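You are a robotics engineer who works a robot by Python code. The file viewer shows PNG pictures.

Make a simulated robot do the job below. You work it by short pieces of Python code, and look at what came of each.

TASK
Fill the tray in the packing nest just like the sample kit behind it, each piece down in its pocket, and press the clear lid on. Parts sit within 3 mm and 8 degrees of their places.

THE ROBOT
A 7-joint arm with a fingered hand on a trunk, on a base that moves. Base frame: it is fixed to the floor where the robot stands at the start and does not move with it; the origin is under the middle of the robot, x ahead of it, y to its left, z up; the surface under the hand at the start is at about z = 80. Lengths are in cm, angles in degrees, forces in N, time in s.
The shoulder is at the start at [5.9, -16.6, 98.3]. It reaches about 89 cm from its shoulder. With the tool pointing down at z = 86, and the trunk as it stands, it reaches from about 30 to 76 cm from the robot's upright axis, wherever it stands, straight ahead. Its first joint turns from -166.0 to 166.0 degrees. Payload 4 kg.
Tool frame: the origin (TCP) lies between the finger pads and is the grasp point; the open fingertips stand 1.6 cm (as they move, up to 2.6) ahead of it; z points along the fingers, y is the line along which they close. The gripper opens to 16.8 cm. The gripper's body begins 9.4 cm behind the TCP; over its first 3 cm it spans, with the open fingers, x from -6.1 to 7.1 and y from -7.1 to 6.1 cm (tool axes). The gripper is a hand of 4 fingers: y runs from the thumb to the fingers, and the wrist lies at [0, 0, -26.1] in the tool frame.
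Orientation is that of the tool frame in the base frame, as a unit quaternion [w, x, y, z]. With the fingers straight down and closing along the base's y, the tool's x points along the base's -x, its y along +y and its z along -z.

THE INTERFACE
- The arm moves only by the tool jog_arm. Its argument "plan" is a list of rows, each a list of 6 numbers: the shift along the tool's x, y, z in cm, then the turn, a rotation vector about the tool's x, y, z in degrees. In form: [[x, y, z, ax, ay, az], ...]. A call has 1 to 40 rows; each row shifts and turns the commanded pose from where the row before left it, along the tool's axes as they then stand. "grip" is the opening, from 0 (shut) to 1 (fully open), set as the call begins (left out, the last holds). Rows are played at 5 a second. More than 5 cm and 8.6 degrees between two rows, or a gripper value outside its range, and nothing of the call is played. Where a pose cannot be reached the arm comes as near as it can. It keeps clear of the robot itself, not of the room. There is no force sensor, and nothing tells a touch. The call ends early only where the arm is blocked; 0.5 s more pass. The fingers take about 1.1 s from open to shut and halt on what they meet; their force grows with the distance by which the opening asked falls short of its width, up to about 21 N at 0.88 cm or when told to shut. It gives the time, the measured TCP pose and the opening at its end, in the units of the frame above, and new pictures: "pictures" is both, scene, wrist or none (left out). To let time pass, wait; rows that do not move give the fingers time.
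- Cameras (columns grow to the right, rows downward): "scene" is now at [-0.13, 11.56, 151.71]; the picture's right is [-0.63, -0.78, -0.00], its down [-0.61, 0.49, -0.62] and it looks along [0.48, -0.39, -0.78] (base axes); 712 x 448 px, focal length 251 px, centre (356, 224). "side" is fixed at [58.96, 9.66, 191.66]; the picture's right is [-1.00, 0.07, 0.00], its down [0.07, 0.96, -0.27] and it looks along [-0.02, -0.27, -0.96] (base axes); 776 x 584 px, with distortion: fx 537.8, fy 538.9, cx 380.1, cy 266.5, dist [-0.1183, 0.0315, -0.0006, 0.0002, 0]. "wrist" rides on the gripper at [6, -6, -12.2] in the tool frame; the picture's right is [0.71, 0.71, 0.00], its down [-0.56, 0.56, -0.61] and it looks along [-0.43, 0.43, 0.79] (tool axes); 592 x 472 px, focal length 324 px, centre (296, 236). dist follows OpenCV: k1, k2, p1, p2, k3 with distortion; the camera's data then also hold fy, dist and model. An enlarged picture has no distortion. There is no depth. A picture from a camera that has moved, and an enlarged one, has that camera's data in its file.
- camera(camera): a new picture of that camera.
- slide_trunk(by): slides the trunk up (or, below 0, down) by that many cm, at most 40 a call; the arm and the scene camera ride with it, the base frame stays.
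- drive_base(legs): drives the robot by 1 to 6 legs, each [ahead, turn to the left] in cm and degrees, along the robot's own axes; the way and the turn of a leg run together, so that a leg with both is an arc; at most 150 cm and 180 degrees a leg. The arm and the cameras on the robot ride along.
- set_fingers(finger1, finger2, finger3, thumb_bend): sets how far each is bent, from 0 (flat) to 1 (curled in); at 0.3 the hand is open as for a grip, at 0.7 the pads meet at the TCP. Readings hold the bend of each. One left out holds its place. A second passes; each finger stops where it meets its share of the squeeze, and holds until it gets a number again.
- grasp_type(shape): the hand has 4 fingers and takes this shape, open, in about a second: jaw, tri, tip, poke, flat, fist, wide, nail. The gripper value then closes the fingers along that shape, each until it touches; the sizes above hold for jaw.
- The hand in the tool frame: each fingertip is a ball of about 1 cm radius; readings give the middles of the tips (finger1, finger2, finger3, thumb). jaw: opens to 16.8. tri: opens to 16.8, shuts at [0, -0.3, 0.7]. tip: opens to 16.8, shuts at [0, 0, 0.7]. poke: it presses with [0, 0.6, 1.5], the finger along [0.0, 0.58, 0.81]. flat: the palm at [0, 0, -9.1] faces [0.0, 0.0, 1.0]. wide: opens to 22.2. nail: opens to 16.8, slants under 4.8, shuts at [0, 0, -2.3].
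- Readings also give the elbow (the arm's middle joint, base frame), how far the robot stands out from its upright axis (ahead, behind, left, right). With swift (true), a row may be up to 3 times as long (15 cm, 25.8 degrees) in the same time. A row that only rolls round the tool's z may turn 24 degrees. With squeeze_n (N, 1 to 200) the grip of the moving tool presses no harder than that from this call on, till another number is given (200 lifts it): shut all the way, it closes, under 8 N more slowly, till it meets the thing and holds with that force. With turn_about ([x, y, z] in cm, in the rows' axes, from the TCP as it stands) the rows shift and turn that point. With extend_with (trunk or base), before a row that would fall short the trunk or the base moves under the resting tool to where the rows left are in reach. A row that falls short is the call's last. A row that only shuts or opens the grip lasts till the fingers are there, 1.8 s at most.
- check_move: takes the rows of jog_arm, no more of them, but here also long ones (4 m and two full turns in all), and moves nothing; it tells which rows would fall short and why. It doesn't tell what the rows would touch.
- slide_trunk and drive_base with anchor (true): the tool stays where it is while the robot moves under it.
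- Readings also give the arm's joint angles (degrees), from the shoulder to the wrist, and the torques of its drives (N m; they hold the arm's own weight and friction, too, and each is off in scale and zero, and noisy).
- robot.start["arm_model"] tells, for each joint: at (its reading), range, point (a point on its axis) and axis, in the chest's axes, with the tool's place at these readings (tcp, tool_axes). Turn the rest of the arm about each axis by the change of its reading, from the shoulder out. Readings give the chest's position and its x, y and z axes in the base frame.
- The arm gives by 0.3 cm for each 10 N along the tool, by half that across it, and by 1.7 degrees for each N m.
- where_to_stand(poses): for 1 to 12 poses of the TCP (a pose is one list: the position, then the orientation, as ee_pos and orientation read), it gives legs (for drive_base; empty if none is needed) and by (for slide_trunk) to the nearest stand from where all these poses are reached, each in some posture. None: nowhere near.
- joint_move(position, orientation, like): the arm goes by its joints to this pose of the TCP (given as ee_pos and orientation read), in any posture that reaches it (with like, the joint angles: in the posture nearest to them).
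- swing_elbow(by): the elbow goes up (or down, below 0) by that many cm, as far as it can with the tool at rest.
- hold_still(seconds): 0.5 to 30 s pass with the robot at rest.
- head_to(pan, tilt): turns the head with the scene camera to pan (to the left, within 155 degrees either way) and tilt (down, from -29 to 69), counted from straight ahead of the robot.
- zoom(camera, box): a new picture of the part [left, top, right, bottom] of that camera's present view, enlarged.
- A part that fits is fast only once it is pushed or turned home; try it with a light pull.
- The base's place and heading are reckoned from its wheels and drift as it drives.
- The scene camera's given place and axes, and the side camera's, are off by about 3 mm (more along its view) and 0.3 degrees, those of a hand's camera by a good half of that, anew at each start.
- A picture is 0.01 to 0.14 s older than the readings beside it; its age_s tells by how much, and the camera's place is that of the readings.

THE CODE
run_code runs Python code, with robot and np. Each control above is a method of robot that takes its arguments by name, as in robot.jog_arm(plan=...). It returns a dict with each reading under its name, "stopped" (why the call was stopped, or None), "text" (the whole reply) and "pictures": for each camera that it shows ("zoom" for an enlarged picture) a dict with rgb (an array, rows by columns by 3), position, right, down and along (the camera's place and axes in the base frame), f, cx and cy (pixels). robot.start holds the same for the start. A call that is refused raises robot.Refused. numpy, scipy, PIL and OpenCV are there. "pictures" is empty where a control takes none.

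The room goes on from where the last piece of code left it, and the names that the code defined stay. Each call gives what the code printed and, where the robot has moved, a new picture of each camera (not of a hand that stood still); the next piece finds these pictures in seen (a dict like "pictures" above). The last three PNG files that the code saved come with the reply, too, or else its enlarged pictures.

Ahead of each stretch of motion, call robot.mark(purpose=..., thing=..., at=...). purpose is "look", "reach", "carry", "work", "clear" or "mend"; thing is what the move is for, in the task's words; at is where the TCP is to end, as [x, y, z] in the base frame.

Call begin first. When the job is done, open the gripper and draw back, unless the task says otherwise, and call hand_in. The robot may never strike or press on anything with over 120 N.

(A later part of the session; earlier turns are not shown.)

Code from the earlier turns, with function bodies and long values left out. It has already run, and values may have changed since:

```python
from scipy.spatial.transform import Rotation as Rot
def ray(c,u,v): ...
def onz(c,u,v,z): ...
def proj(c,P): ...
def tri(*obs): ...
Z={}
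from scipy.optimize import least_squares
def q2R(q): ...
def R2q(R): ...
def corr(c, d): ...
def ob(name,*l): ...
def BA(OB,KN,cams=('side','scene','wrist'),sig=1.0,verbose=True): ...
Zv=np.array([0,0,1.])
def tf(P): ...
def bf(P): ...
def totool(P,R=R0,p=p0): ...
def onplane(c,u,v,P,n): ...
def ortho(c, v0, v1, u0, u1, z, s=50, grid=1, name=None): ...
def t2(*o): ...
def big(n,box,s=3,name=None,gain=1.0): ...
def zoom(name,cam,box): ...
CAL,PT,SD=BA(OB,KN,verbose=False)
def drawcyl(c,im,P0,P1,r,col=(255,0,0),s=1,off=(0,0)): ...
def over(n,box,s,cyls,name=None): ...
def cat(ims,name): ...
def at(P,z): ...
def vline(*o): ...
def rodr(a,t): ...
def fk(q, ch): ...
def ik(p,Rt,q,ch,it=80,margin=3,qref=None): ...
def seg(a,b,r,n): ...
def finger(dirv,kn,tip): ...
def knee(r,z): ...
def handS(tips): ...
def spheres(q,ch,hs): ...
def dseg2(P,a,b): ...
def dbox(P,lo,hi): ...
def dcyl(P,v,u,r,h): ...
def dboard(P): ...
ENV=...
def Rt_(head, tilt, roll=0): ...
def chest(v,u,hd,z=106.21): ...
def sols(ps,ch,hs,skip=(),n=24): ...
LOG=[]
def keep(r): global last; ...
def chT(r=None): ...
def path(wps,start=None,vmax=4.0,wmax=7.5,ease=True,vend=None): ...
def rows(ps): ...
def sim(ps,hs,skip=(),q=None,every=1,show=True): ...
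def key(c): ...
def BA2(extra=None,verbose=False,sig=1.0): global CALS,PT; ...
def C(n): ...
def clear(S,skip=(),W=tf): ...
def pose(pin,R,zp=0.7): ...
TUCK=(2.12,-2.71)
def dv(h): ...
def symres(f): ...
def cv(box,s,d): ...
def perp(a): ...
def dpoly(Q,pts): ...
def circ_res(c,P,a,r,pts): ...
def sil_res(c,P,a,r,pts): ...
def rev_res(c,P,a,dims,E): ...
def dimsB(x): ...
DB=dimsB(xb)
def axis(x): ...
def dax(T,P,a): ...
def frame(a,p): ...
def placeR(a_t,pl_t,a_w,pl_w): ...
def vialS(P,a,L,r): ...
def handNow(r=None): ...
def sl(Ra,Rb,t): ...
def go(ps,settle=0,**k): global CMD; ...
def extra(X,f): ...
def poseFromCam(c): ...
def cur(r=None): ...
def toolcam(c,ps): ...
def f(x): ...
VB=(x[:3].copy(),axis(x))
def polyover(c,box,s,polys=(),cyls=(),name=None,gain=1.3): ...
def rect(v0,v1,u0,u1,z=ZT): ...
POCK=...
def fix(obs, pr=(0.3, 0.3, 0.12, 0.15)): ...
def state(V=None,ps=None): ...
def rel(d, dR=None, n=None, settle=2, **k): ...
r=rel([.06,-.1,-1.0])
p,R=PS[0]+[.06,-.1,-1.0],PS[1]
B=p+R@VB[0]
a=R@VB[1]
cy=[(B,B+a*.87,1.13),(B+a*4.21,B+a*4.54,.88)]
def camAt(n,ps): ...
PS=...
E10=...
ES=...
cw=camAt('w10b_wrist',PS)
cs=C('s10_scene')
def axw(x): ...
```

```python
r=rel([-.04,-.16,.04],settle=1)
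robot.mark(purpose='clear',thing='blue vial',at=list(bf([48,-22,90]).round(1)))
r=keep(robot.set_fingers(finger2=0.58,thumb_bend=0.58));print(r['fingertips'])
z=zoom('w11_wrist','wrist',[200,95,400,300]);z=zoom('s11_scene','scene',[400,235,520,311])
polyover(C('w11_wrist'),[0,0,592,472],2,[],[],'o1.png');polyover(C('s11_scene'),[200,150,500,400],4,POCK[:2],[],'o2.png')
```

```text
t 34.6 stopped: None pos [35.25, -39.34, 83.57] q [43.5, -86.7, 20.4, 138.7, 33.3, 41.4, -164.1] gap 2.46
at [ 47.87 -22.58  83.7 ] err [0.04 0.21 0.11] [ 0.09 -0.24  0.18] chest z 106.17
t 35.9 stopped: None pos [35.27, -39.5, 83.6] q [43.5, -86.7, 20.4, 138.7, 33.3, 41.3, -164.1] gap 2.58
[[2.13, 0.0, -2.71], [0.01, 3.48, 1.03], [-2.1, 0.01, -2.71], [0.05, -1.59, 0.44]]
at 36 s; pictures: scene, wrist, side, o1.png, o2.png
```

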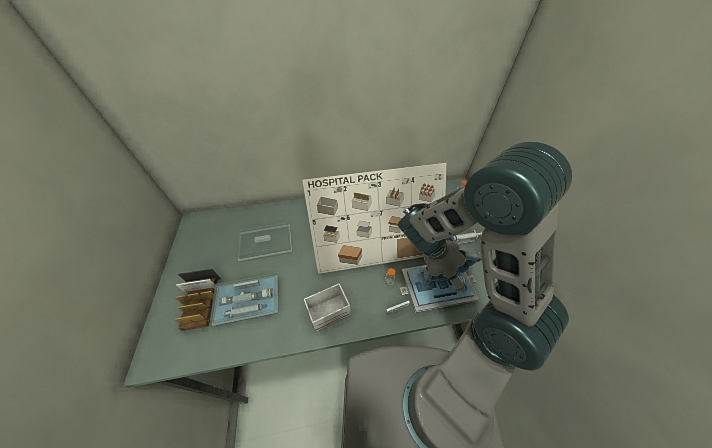

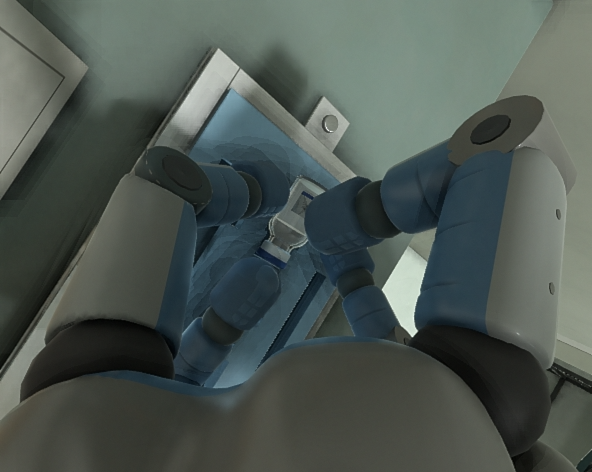

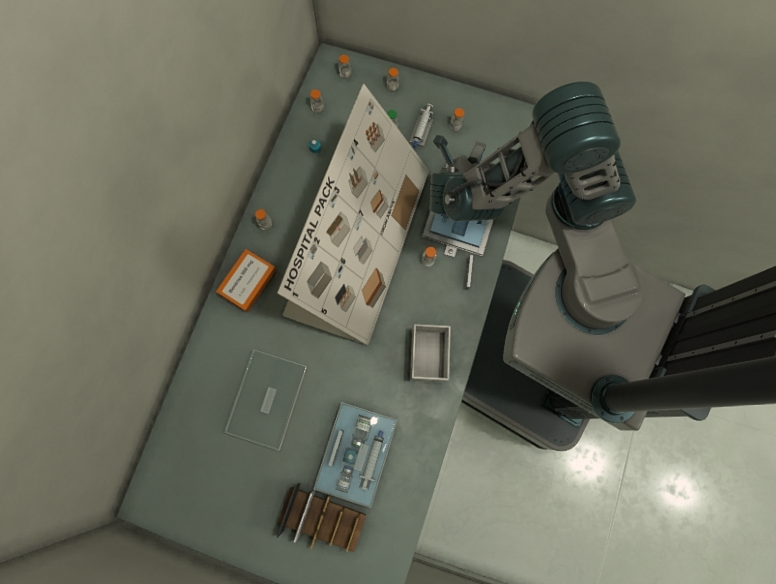

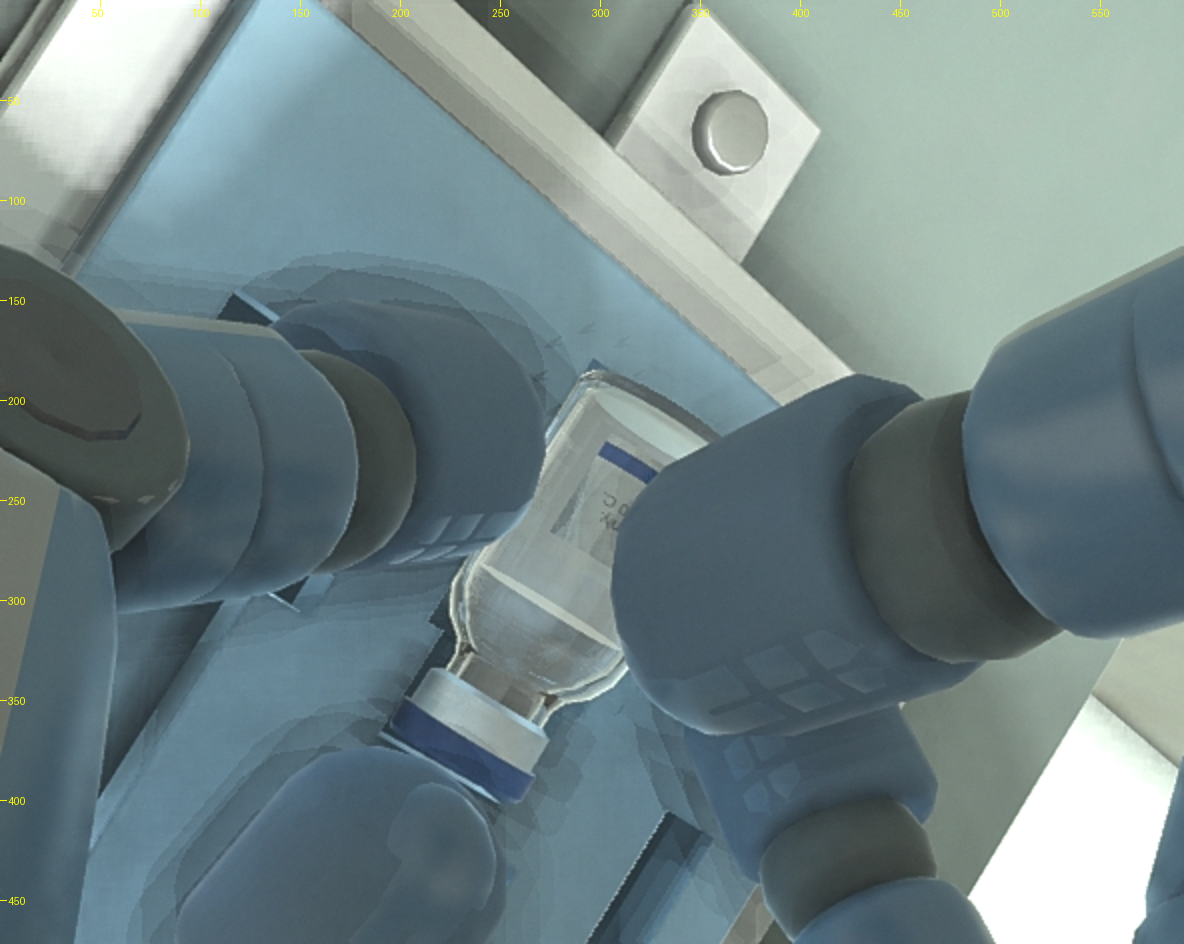

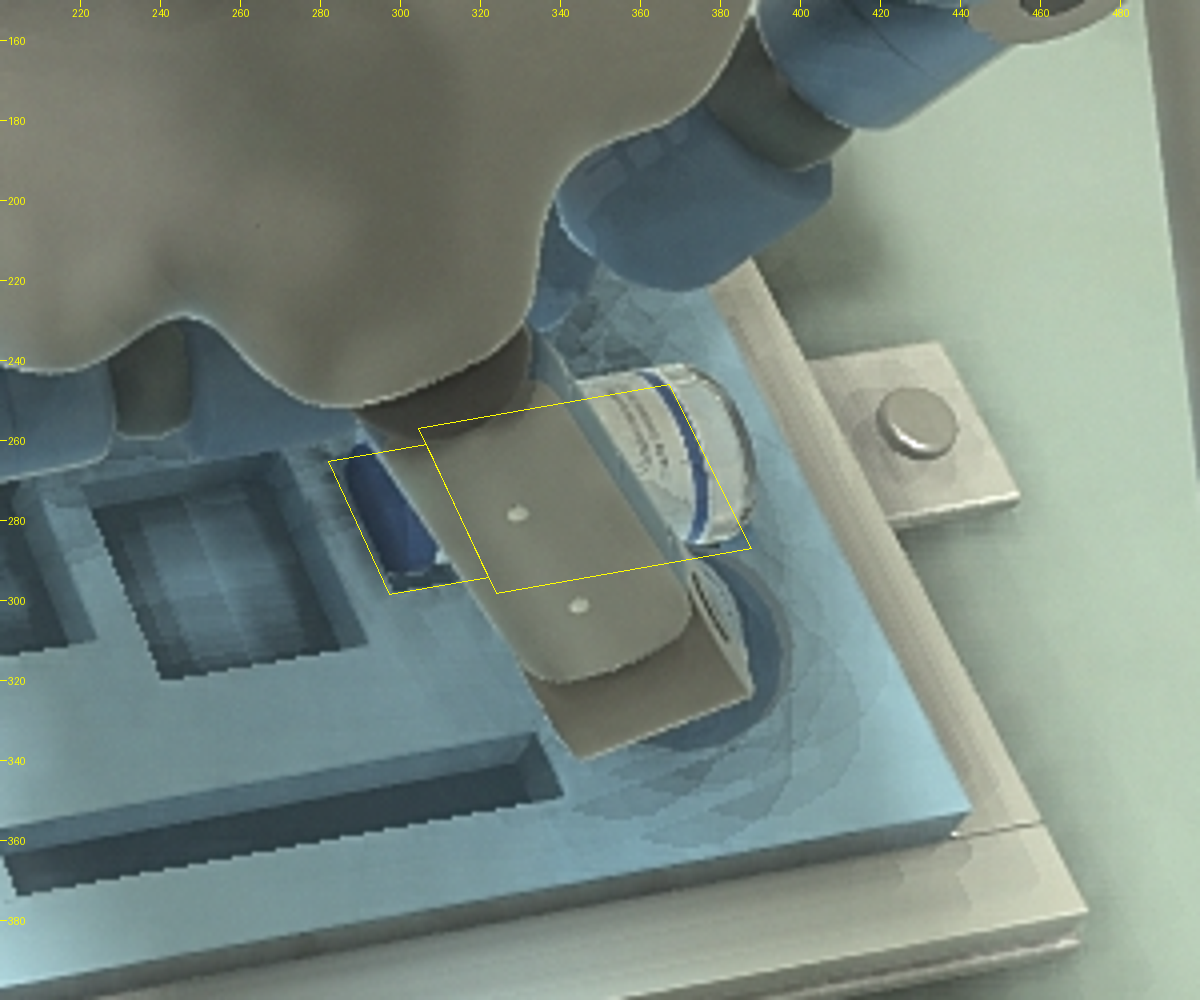

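```python
def clear(S,skip=(),W=tf):
    P=W(S[:,:3])+[.3,-.06,-.1];o=[]
    for n,f in ENV.items():
        if n in skip:continue
        o.append((round(float((f(P)-S[:,3]).min()),2),n))
    return sorted(o)
ENV.pop('blue');ENV['blueIn']=lambda P:dseg2(P,(46.97,-23.9,82.0),(46.97,-21.3,82.0))-1.13
g=tf(PT['green']);HG=handS([TUCK,(2.7,.8),TUCK,(3.7,.8)]);HG[-1,3]=1.3;HG[-1,:3]=[6,-6,-12.2]
for hd in(-5,0,5,10):
    RG_=Rt_(hd,53);ps=pose(np.r_[g[:2],85.42]-.2*dv(hd),RG_,.85)
    print(hd,clear(np.c_[HG[:,:3]@ps[1].T+ps[0],HG[:,3]],('green',),W=lambda x:x)[:4])
RG_=Rt_(3,53);pinG=np.r_[g[:2],85.42]-.2*dv(3)
p,R=CMD
W=[(p+[0,0,3],R),((52,-26,93),sl(R,RG_,.35)),((60,-31.5,94),sl(R,RG_,.8)),pose(pinG+[-1.0,0,4.0],RG_,.85)]
ps=path(W,start=CMD,vmax=3.5,wmax=8);q=sim(ps,HG,skip=('tray',),every=1)
print(robot.check_move(plan=rows(ps))['text'])
```

```text
-5 [(0.45, 'syr'), (0.72, 'board'), (1.28, 'or1'), (1.53, 'table')]
0 [(0.45, 'syr'), (1.09, 'board'), (1.28, 'or1'), (1.53, 'table')]
5 [(0.44, 'syr'), (1.31, 'or1'), (1.46, 'board'), (1.53, 'table')]
10 [(0.38, 'syr'), (1.53, 'table'), (1.79, 'or1'), (1.82, 'board')]
0 [ 47.83 -22.79  83.59] True [  44.  -86.   21.  138.   33.   41. -164.] (10.44, 'or0') [(-0.27, 'blueIn'), (1.36, 'table')]
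1 [ 47.83 -22.79  85.07] True [  43.  -86.   18.  139.   35.   44. -166.] (11.3, 'board') [(0.82, 'blueIn'), (2.85, 'table')]
2 [ 47.9  -22.85  87.61] True [  45.  -86.   11.  139.   36.   48. -168.] (12.92, 'board') [(3.0, 'blueIn'), (5.51, 'table')]
3 [ 48.36 -23.21  89.31] True [  48.  -86.    5.  138.   34.   49. -167.] (14.16, 'board') [(4.33, 'blueIn'), (7.15, 'board')]
4 [ 49.14 -23.81  90.72] True [  51.  -84.    1.  136.   32.   49. -166.] (15.04, 'board') [(5.47, 'blueIn'), (7.76, 'board')]
5 [ 50.1  -24.56  91.83] True [  54.  -81.   -2.  134.   28.   49. -165.] (15.65, 'board') [(6.47, 'blueIn'), (8.13, 'board')]
6 [ 51.13 -25.35  92.61] True [  58.  -78.   -4.  132.   22.   48. -162.] (16.05, 'board') [(7.31, 'blueIn'), (8.19, 'board')]
7 [ 52.09 -26.07  93.03] True [  61.  -75.   -4.  131.   16.   45. -158.] (16.34, 'board') [(7.96, 'blueIn'), (8.23, 'board')]
8 [ 53.01 -26.89  93.27] True [  64.  -72.   -4.  131.    9.   42. -154.] (16.63, 'board') [(8.15, 'board'), (8.51, 'or1')]
9 [ 53.96 -27.88  93.49] True [  67.  -69.   -4.  130.    2.   38. -150.] (17.0, 'board') [(7.74, 'board'), (8.12, 'or1')]
10 [ 54.97 -28.93  93.67] True [  70.  -66.   -2.  129.   -4.   34. -146.] (15.05, 'wallR') [(7.34, 'board'), (7.85, 'or1')]
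11 [ 56.07 -29.93  93.81] True [  72.  -63.   -1.  129.  -10.   29. -143.] (13.11, 'wallR') [(7.15, 'board'), (7.77, 'or1')]
12 [ 57.29 -30.76  93.92] True [  74.  -60.    2.  128.  -15.   24. -139.] (11.54, 'wallR') [(7.22, 'board'), (7.87, 'or1')]
13 [ 58.65 -31.32  93.98] True [  76.  -58.    4.  128.  -19.   18. -135.] (10.47, 'wallR') [(6.65, 'board'), (7.79, 'or1')]
14 [ 60.18 -31.5   93.99] True [  76.  -57.    6.  129.  -22.   12. -131.] (10.01, 'wallR') [(5.69, 'board'), (6.63, 'or1')]
15 [ 62.15 -31.49  93.26] True [  76.  -56.   10.  130.  -24.    3. -127.] (9.96, 'wallR') [(4.48, 'board'), (4.92, 'or1')]
16 [ 64.57 -31.42  91.73] True [  74.  -56.   16.  130.  -26.   -8. -124.] (9.57, 'wallR') [(2.96, 'board'), (3.15, 'or1')]
17 [ 66.41 -31.31  90.47] True [  73.  -55.   21.  130.  -27.  -16. -122.] (9.48, 'wallR') [(1.6, 'board'), (3.18, 'or1')]
18 [ 67.21 -31.24  89.93] True [  72.  -55.   24.  130.  -27.  -19. -121.] (9.5, 'wallR') [(1.03, 'board'), (2.73, 'green')]
every row is in reach
fingertips at the last pose, as now bent (base frame): [[46.5, -53.6, 89.8], [51.7, -51.7, 89.2], [48.9, -54.4, 93.2], [49.5, -56.3, 89.6]]
at 36 s; pictures: scene, wrist, side
```

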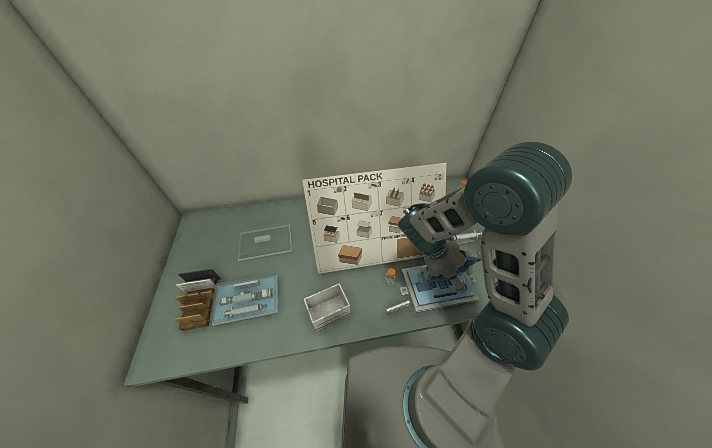

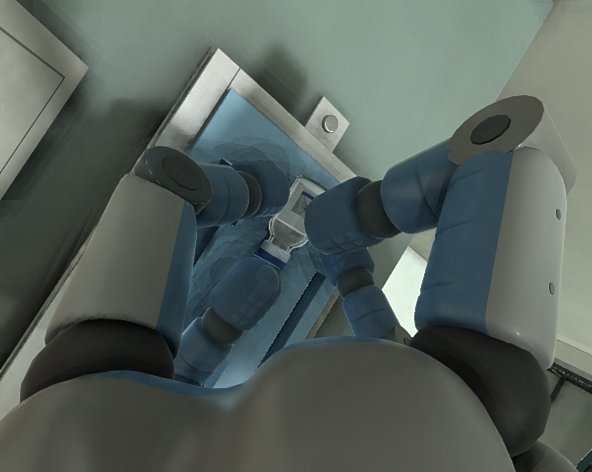

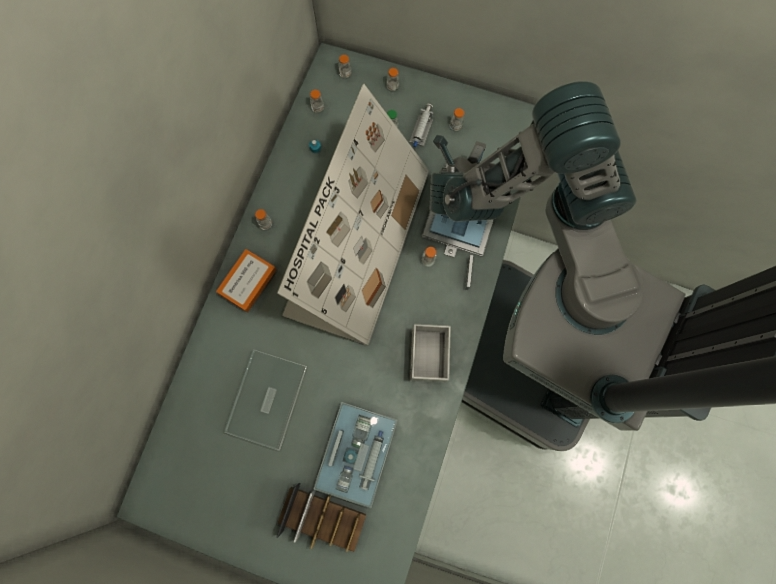

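```python
RG_=Rt_(7,53);pinG=np.r_[g[:2],85.42]-.2*dv(7)
p,R=CMD
robot.mark(purpose='reach',thing='green vial',at=list(bf(pose(pinG,RG_,.85)[0]).round(1)))
W=[(p+[0,0,3],R),((52,-26,93),sl(R,RG_,.35)),((59,-32,94),sl(R,RG_,.8)),pose(pinG+[-1.5,-.8,4.0],RG_,.85)]
ps=path(W,start=CMD,vmax=3.5,wmax=8);q=sim(ps[-5:],handS([TUCK,(3.7,.8),TUCK,(3.7,.8)]),q=q)
r=go(ps);print(r['fingertips'])
r=keep(robot.set_fingers(finger2=0.622,thumb_bend=0.57));print(r['fingertips'])
z=zoom('g1_wrist','wrist',[220,40,450,225])
g_=PT['green'];cy=[(tf(at(g_,80.1)),tf(at(g_,83.7)),1.42),(tf(at(g_,g_[2]-.35)),tf(g_),1.12)]
polyover(C('g1_wrist'),[0,0,592,472],2,[],cy,'o1.png')
```

```text
0 [ 58.94 -32.    94.  ] True [  78.  -56.    7.  127.  -26.   15. -136.] (8.5, 'wallR') [(6.41, 'board'), (6.95, 'or1')]
1 [ 61.01 -32.05  93.36] True [  78.  -55.   11.  128.  -29.    7. -132.] (7.98, 'wallR') [(4.81, 'board'), (5.01, 'or1')]
2 [ 63.78 -32.09  91.75] True [  77.  -53.   18.  128.  -31.   -4. -130.] (7.27, 'wallR') [(2.53, 'or1'), (3.37, 'board')]
3 [ 65.83 -32.1   90.47] True [  75.  -53.   24.  127.  -33.  -11. -128.] (6.92, 'wallR') [(1.93, 'or1'), (2.39, 'board')]
4 [ 66.72 -32.1   89.93] True [  75.  -52.   26.  126.  -33.  -14. -127.] (6.82, 'wallR') [(1.9, 'board'), (2.35, 'or1')]
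t 39.8 stopped: None pos [48.95, -55.35, 89.83] q [77.4, -56.4, 26.9, 125.0, -32.4, -14.4, -126.4] gap 3.91
at [ 66.38 -31.89  89.74] err [-0.34  0.21 -0.19] [-0.05 -0.07  0.2 ] chest z 106.29
[[2.13, 0.0, -2.71], [0.06, 3.72, 0.79], [-2.1, 0.01, -2.71], [-0.03, -3.66, 0.75]]
t 41.1 stopped: None pos [48.95, -55.38, 89.82] q [77.4, -56.4, 26.9, 124.9, -32.4, -14.4, -126.4] gap 4.05
[[2.13, 0.0, -2.71], [0.01, 2.78, 0.69], [-2.1, 0.01, -2.71], [0.09, -3.91, 0.72]]
at 41 s; pictures: scene, wrist, side, o1.png
```

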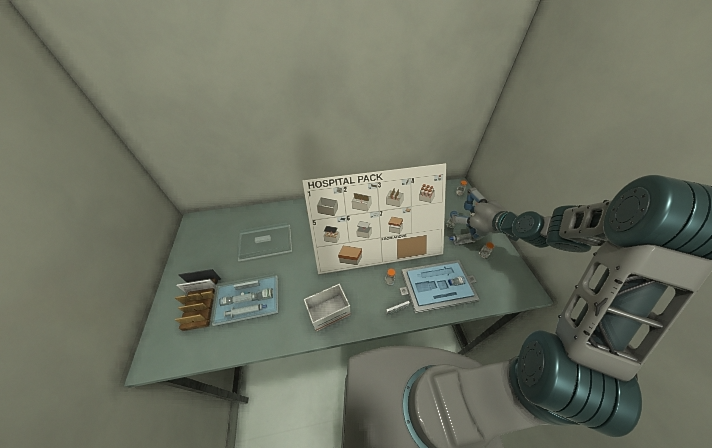

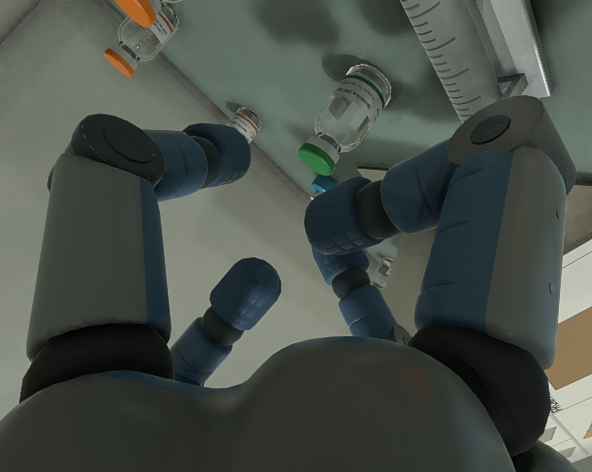

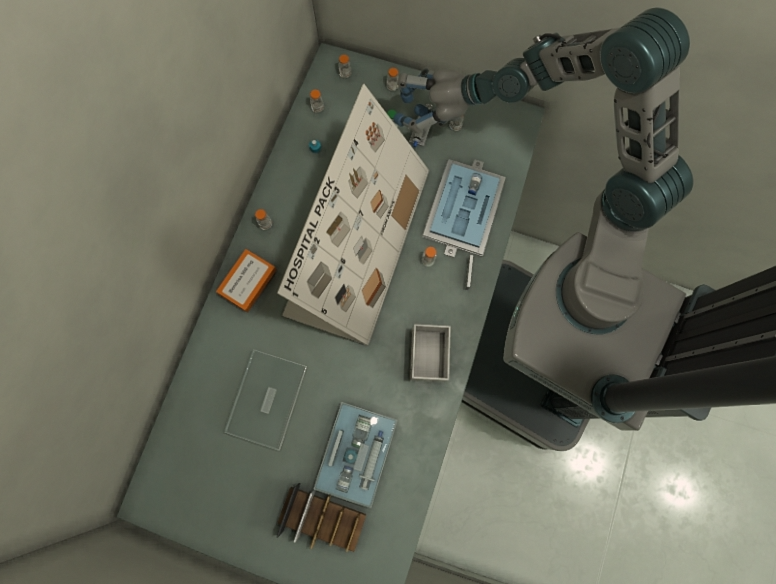

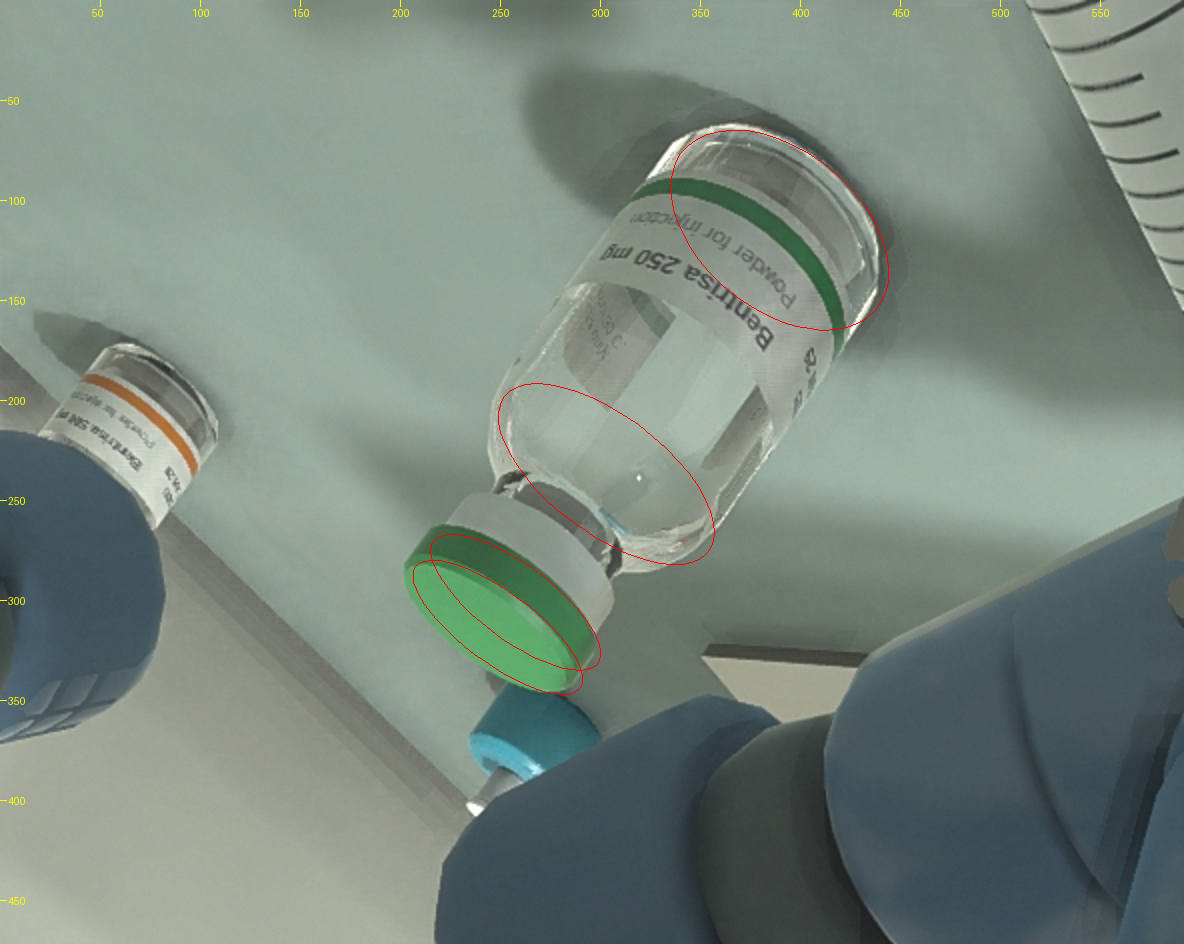

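```python
EG1=cv([0,0],2,dict(top=[(406,575),(440,630),(490,668),(550,693),(575,685),(440,563),(490,583),(540,620),(570,665)],capl=[(440,525),(480,535),(530,565),(575,610),(593,645)],cr=[(475,493),(520,503),(570,537),(605,580)],base=[(700,128),(740,123),(800,145),(850,190),(880,245)],st=[(640,197),(680,193),(730,212),(780,250),(820,305),(833,345)],lab=[(580,283),(620,284),(680,308),(730,355),(765,410)],sil=[(655,167),(600,243),(530,345),(870,310),(800,420),(740,500)]))
cg=C('g1_wrist')
def f(x):
    d=dimsB(x);P=x[10:13];return np.r_[rev_res(cg,P,Zv,d,EG1),(P[2]-80.1)/.05,(P[:2]-g_[:2])/.12]
s=least_squares(f,np.r_[5.8,1.1,5.4,1.12,4.9,1.08,1.33,1.05,2.3,1.42,at(g_,80.1)],loss='soft_l1');xg=s.x;print(xg[:10],tf(xg[10:13]),np.std(s.fun));DG=dimsB(xg)
PG1=poseFromCam(Z['g1_wrist']);print(PG1[0],CMD[0])
z=zoom('nest2_side','side',[405,150,535,265]);polyover(C('nest2_side'),[150,40,600,540],2,POCK,[],'o1.png')
z=zoom('nest2_scene','scene',[378,245,498,320]);polyover(C('nest2_scene'),[160,90,600,380],3,POCK,[],'o2.png')
z=zoom('g1_side','side',[350,50,480,160]);big('g1_side',[0,0,776,584],1,'o3.png')
```

```text
[5.82 1.12 5.42 1.14 4.87 1.04 1.42 1.14 2.37 1.47] [ 69.1  -31.31  80.09] 0.9741474811667594
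[ 66.39 -31.92  89.74] [ 66.72 -32.1   89.93]
at 41 s; pictures: o1.png, o2.png, o3.png
```

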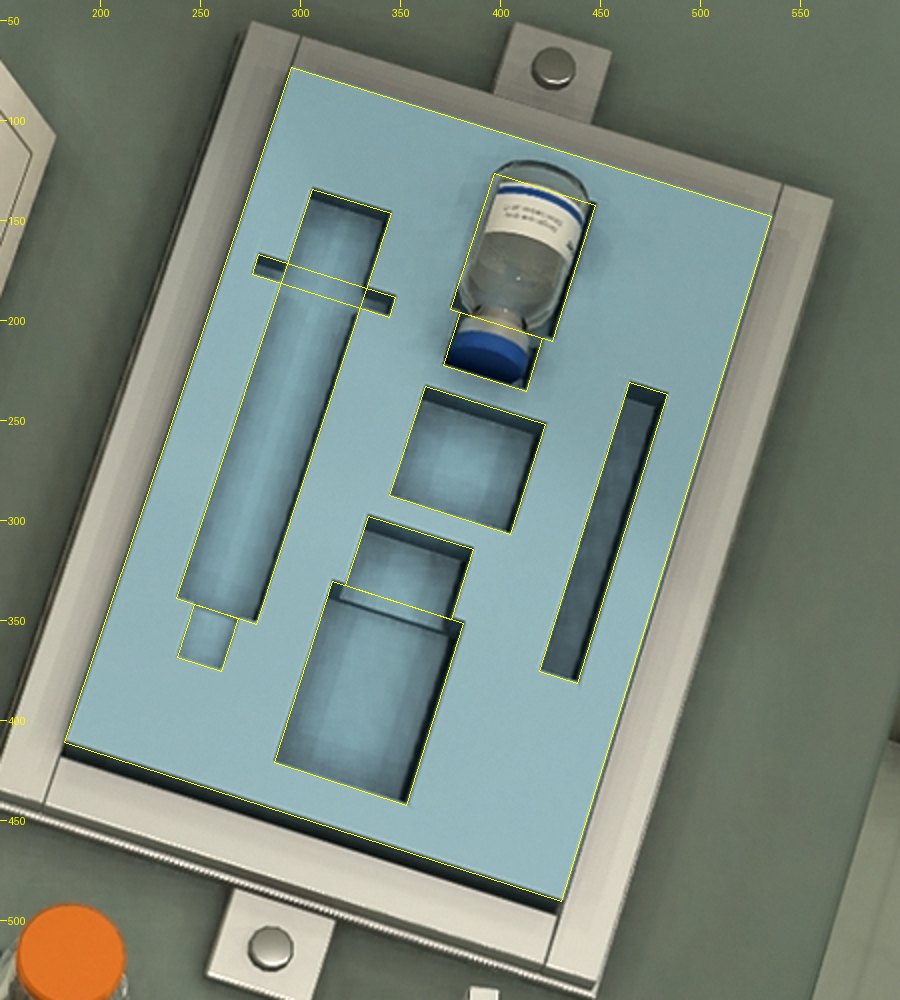

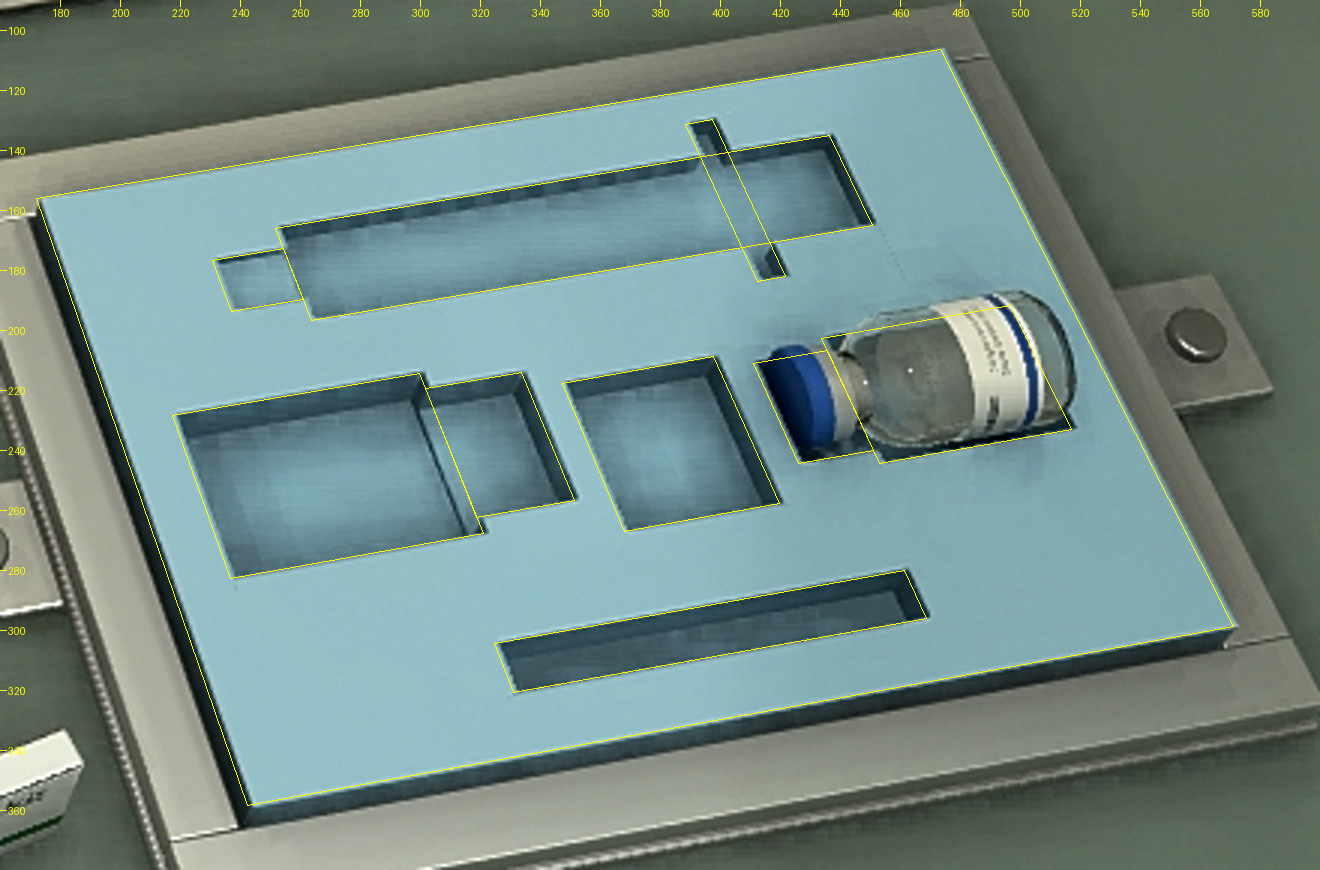

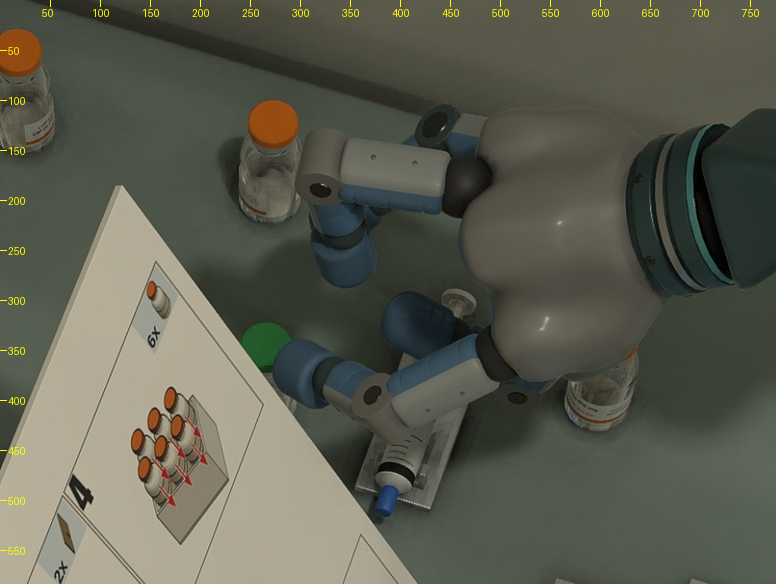

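```python
G0=tf(xg[10:13]);pinG=G0+[0,0,5.38]-.2*dv(7)
off=CMD[0]-PG1[0]   # commanded minus true
T=pose(pinG,RG_,.85)
ps=path([(T[0]+off+[-.2,0,1.8],RG_),(T[0]+off,RG_)],start=CMD,vmax=1.5)
HG=handNow();HG[-1]=[6,-6,-12.2,1.3]
sim([(a-off,b) for a,b in ps],HG)
r=go(ps,settle=1)
z=zoom('g2_wrist','wrist',[220,90,420,290])
PG2=poseFromCam(Z['g2_wrist']);print(PG2[0],T[0])
cy=[(G0,G0+[0,0,1.14],1.45),(G0+[0,0,5.42],G0+[0,0,5.82],1.13)]
polyover(C('g2_wrist'),[100,0,520,472],2,[],cy,'o1.png')
z=zoom('g2_side','side',[350,70,480,170]);big('g2_side',[0,0,776,584],1,'o2.png')
z=zoom('g2_scene','scene',[420,190,540,266]);big('g2_scene',[100,0,600,448],2,'o3.png')
```

```text
0 [ 66.39 -31.92  89.74] True [  78.  -57.   27.  125.  -32.  -15. -126.] (7.03, 'wallR') [(2.15, 'board'), (2.22, 'or1')]
1 [ 66.85 -31.76  89.41] True [  77.  -56.   28.  125.  -32.  -15. -126.] (7.18, 'wallR') [(1.75, 'board'), (2.33, 'green')]
2 [ 67.72 -31.48  88.49] True [  76.  -56.   30.  124.  -32.  -17. -126.] (7.41, 'wallR') [(1.2, 'board'), (1.42, 'green')]
3 [ 68.13 -31.42  87.28] True [  75.  -56.   32.  123.  -32.  -19. -127.] (7.27, 'or1') [(0.5, 'green'), (1.29, 'board')]
4 [ 68.22 -31.42  86.37] True [  75.  -56.   34.  123.  -32.  -20. -127.] (6.39, 'or1') [(0.23, 'green'), (0.77, 'syr')]
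5 [ 68.23 -31.42  85.98] True [  75.  -56.   35.  122.  -32.  -20. -128.] (6.01, 'or1') [(0.22, 'green'), (0.46, 'syr')]
t 42.4 stopped: None pos [50.94, -55.56, 85.86] q [74.7, -55.7, 35.1, 121.9, -31.9, -19.8, -127.7] gap 4.05
at [ 68.51 -31.33  85.94] err [-0.05  0.27 -0.24] [-0.   -0.07  0.07] chest z 106.29
[ 68.51 -31.33  85.94] [ 68.23 -31.42  85.98]
at 42 s; pictures: scene, wrist, side, o1.png, o2.png, o3.png
```

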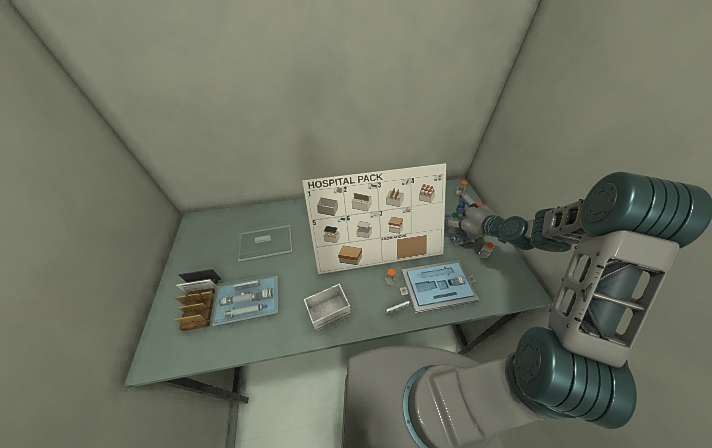

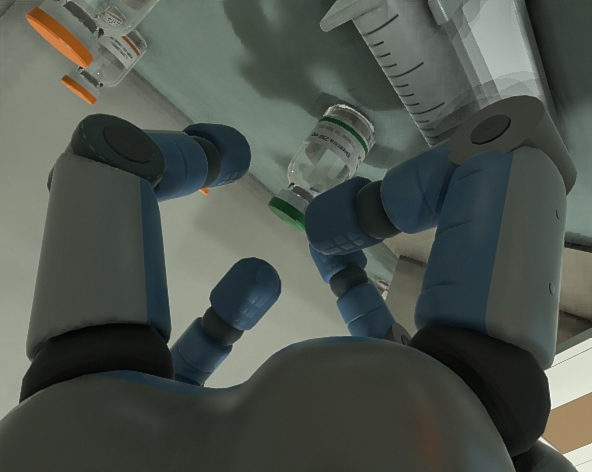

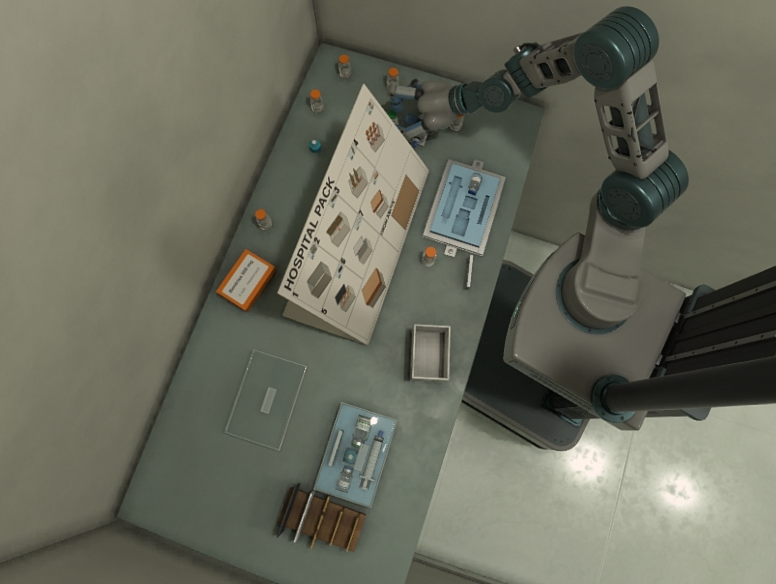

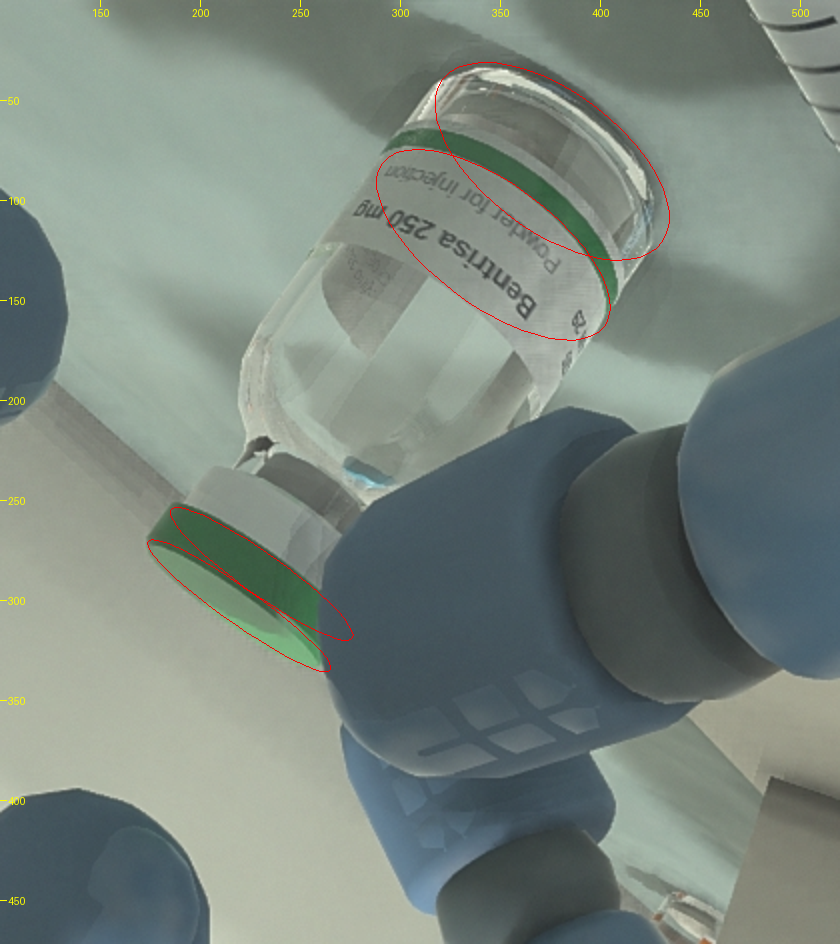

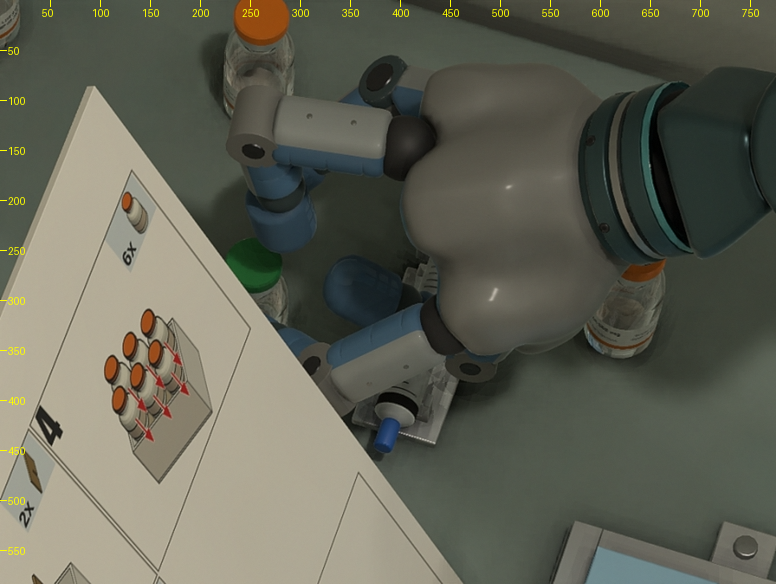

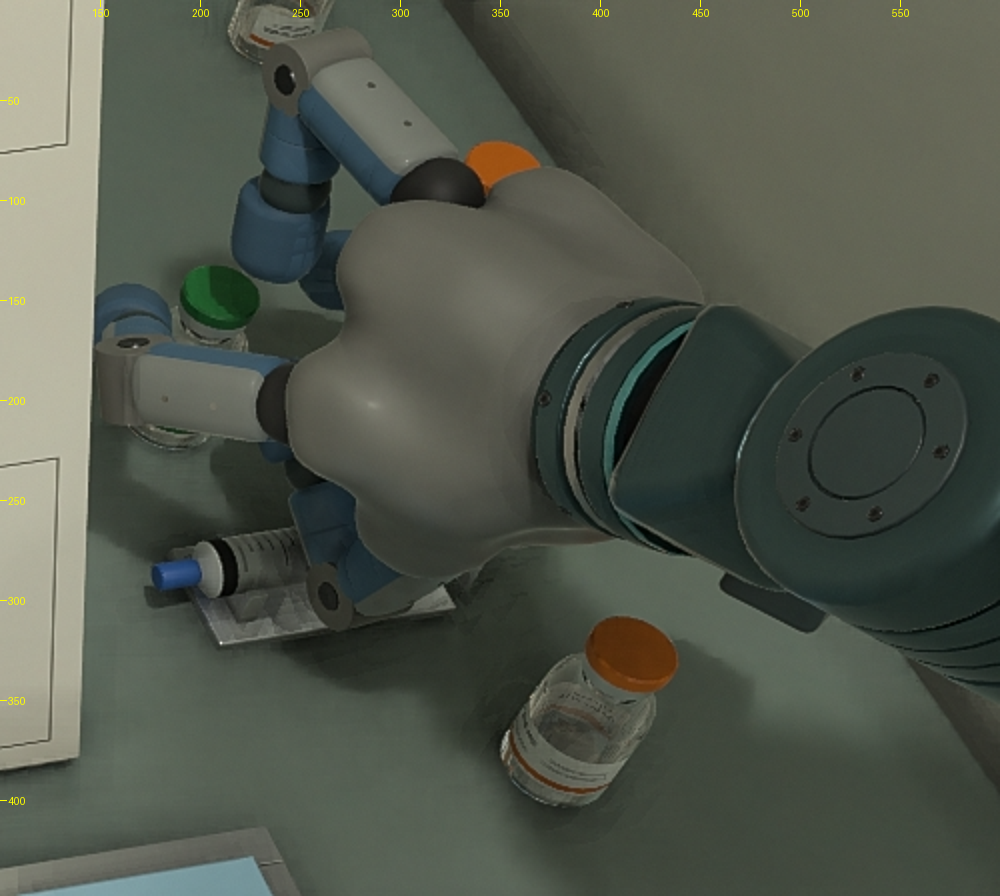

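```python
r=rel([-.24,-.06,0.02],settle=1,squeeze_n=10)
r=keep(robot.set_fingers(finger2=0.72,thumb_bend=0.72));print(r['fingertips'])
r=keep(robot.hold_still(seconds=1.2));print(r['fingertips'],r['bend'])
z=zoom('g3_wrist','wrist',[220,90,420,290])
PG3=poseFromCam(Z['g3_wrist']);print(PG3[0],T[0])
polyover(C('g3_wrist'),[100,0,520,472],2,[],cy,'o1.png')
z=zoom('g3_scene','scene',[420,190,540,266]);big('g3_scene',[130,80,330,330],4,'o2.png')
```

```text
t 43.0 stopped: None pos [50.78, -55.5, 85.97] q [74.9, -55.9, 34.9, 122.3, -32.0, -19.9, -127.9] gap 4.05
at [ 68.21 -31.33  85.98] err [-0.11  0.34 -0.21] [-0.02 -0.17  0.18] chest z 106.29
t 44.3 stopped: None pos [50.76, -55.49, 85.96] q [75.0, -55.9, 34.9, 122.3, -32.0, -19.9, -127.9] gap 3.62
[[2.13, 0.0, -2.71], [-0.05, 1.84, 0.68], [-2.1, 0.01, -2.71], [0.03, -2.7, 1.06]]
t 45.6 stopped: None pos [50.75, -55.48, 85.98] q [75.0, -55.9, 34.9, 122.3, -32.1, -19.9, -127.9] gap 2.57
[[2.13, 0.0, -2.71], [0.0, 2.38, 1.05], [-2.1, 0.01, -2.71], [0.04, -1.12, 0.58]] [0.73, 0.62, 0.73, 0.69]
[ 68.17 -31.33  86.  ] [ 68.23 -31.42  85.98]
at 46 s; pictures: scene, wrist, side, o1.png, o2.png
```

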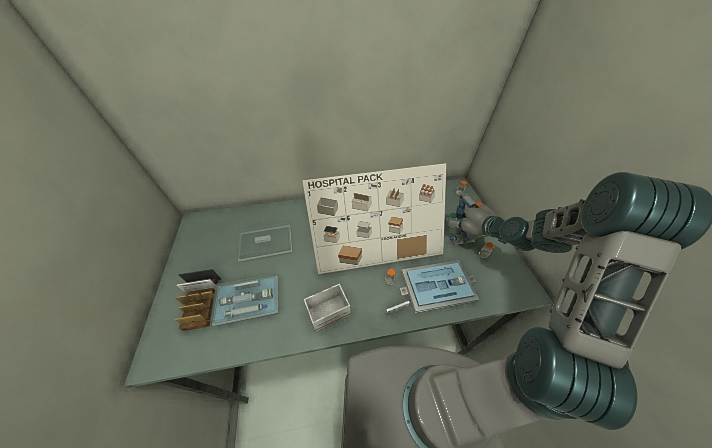

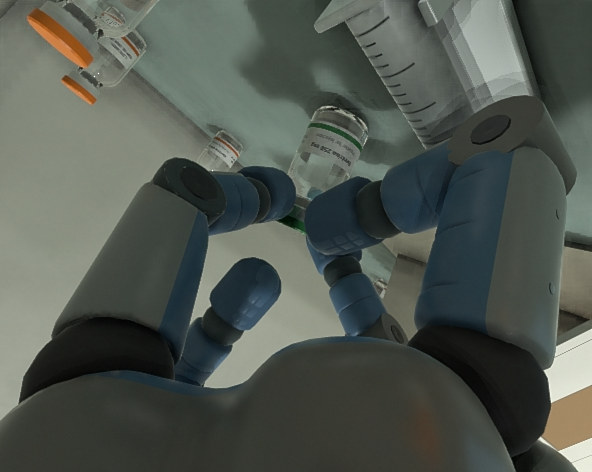

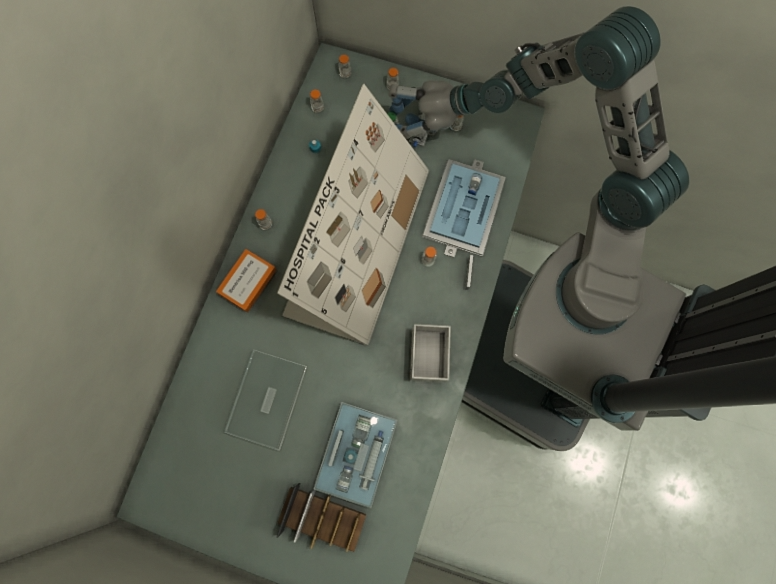

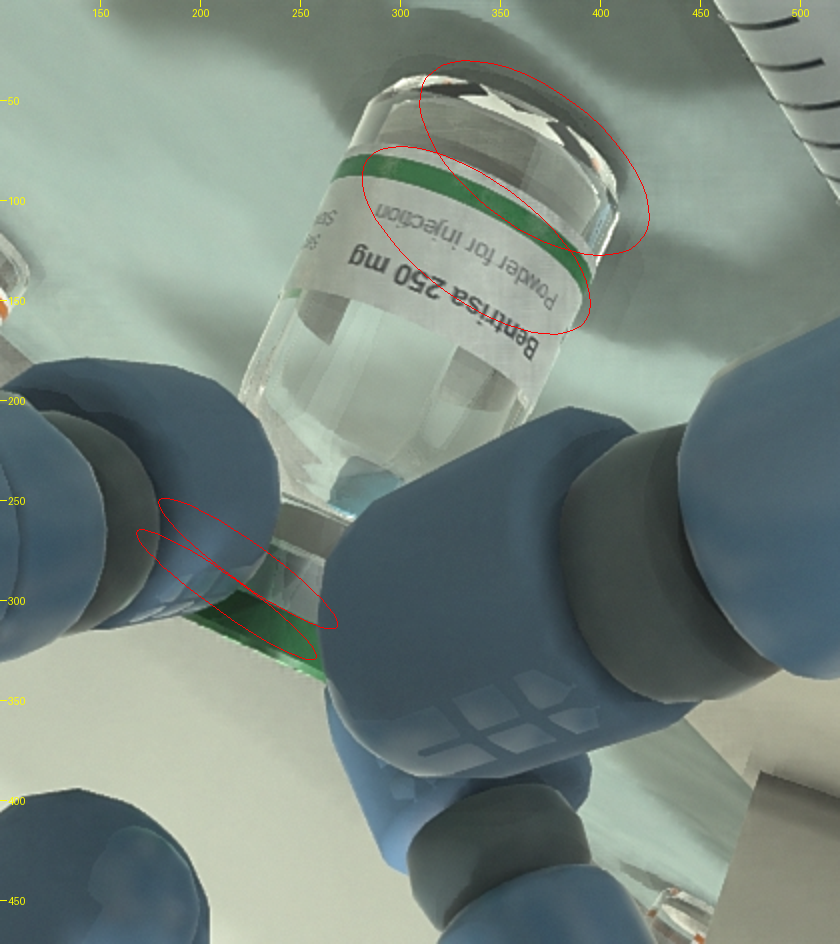

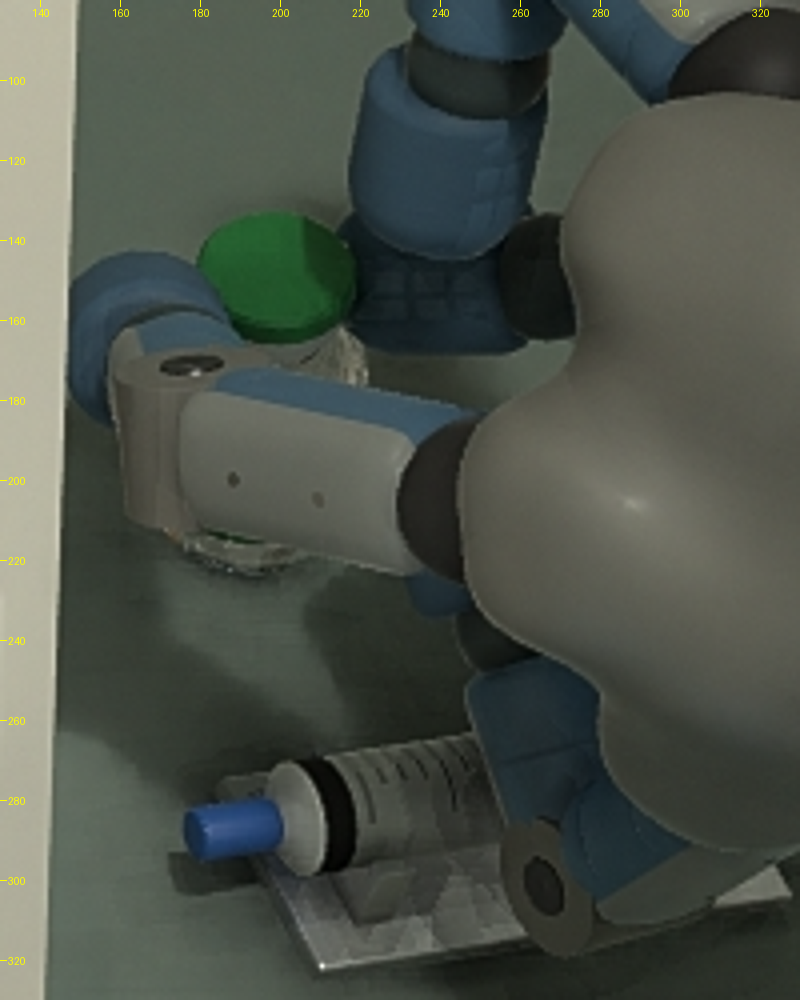

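```python
robot.mark(purpose='carry',thing='green vial',at=list(bf([47,-15.8,83.8]).round(1)))
p,R=CMD
r=go(path([(p+[0,-.2,2.0],R),(p+[-1.5,-.8,5.5],R)],start=CMD,vmax=1.8));print(r['fingertips'])
z=zoom('g4_wrist','wrist',[250,90,410,250])
big('g4_wrist',[80,0,480,472],3,'o1.png',1.5)
```

```text
t 46.9 stopped: None pos [48.84, -55.44, 91.64] q [77.0, -55.5, 23.5, 124.9, -32.3, -11.2, -124.9] gap 2.56
at [ 66.4  -32.14  91.5 ] err [-0.42  0.33 -0.2 ] [ 0.08 -0.08  0.11] chest z 106.29
[[2.13, 0.0, -2.71], [0.0, 2.38, 1.05], [-2.1, 0.01, -2.71], [0.04, -1.12, 0.58]]
at 47 s; pictures: scene, wrist, side, o1.png
```

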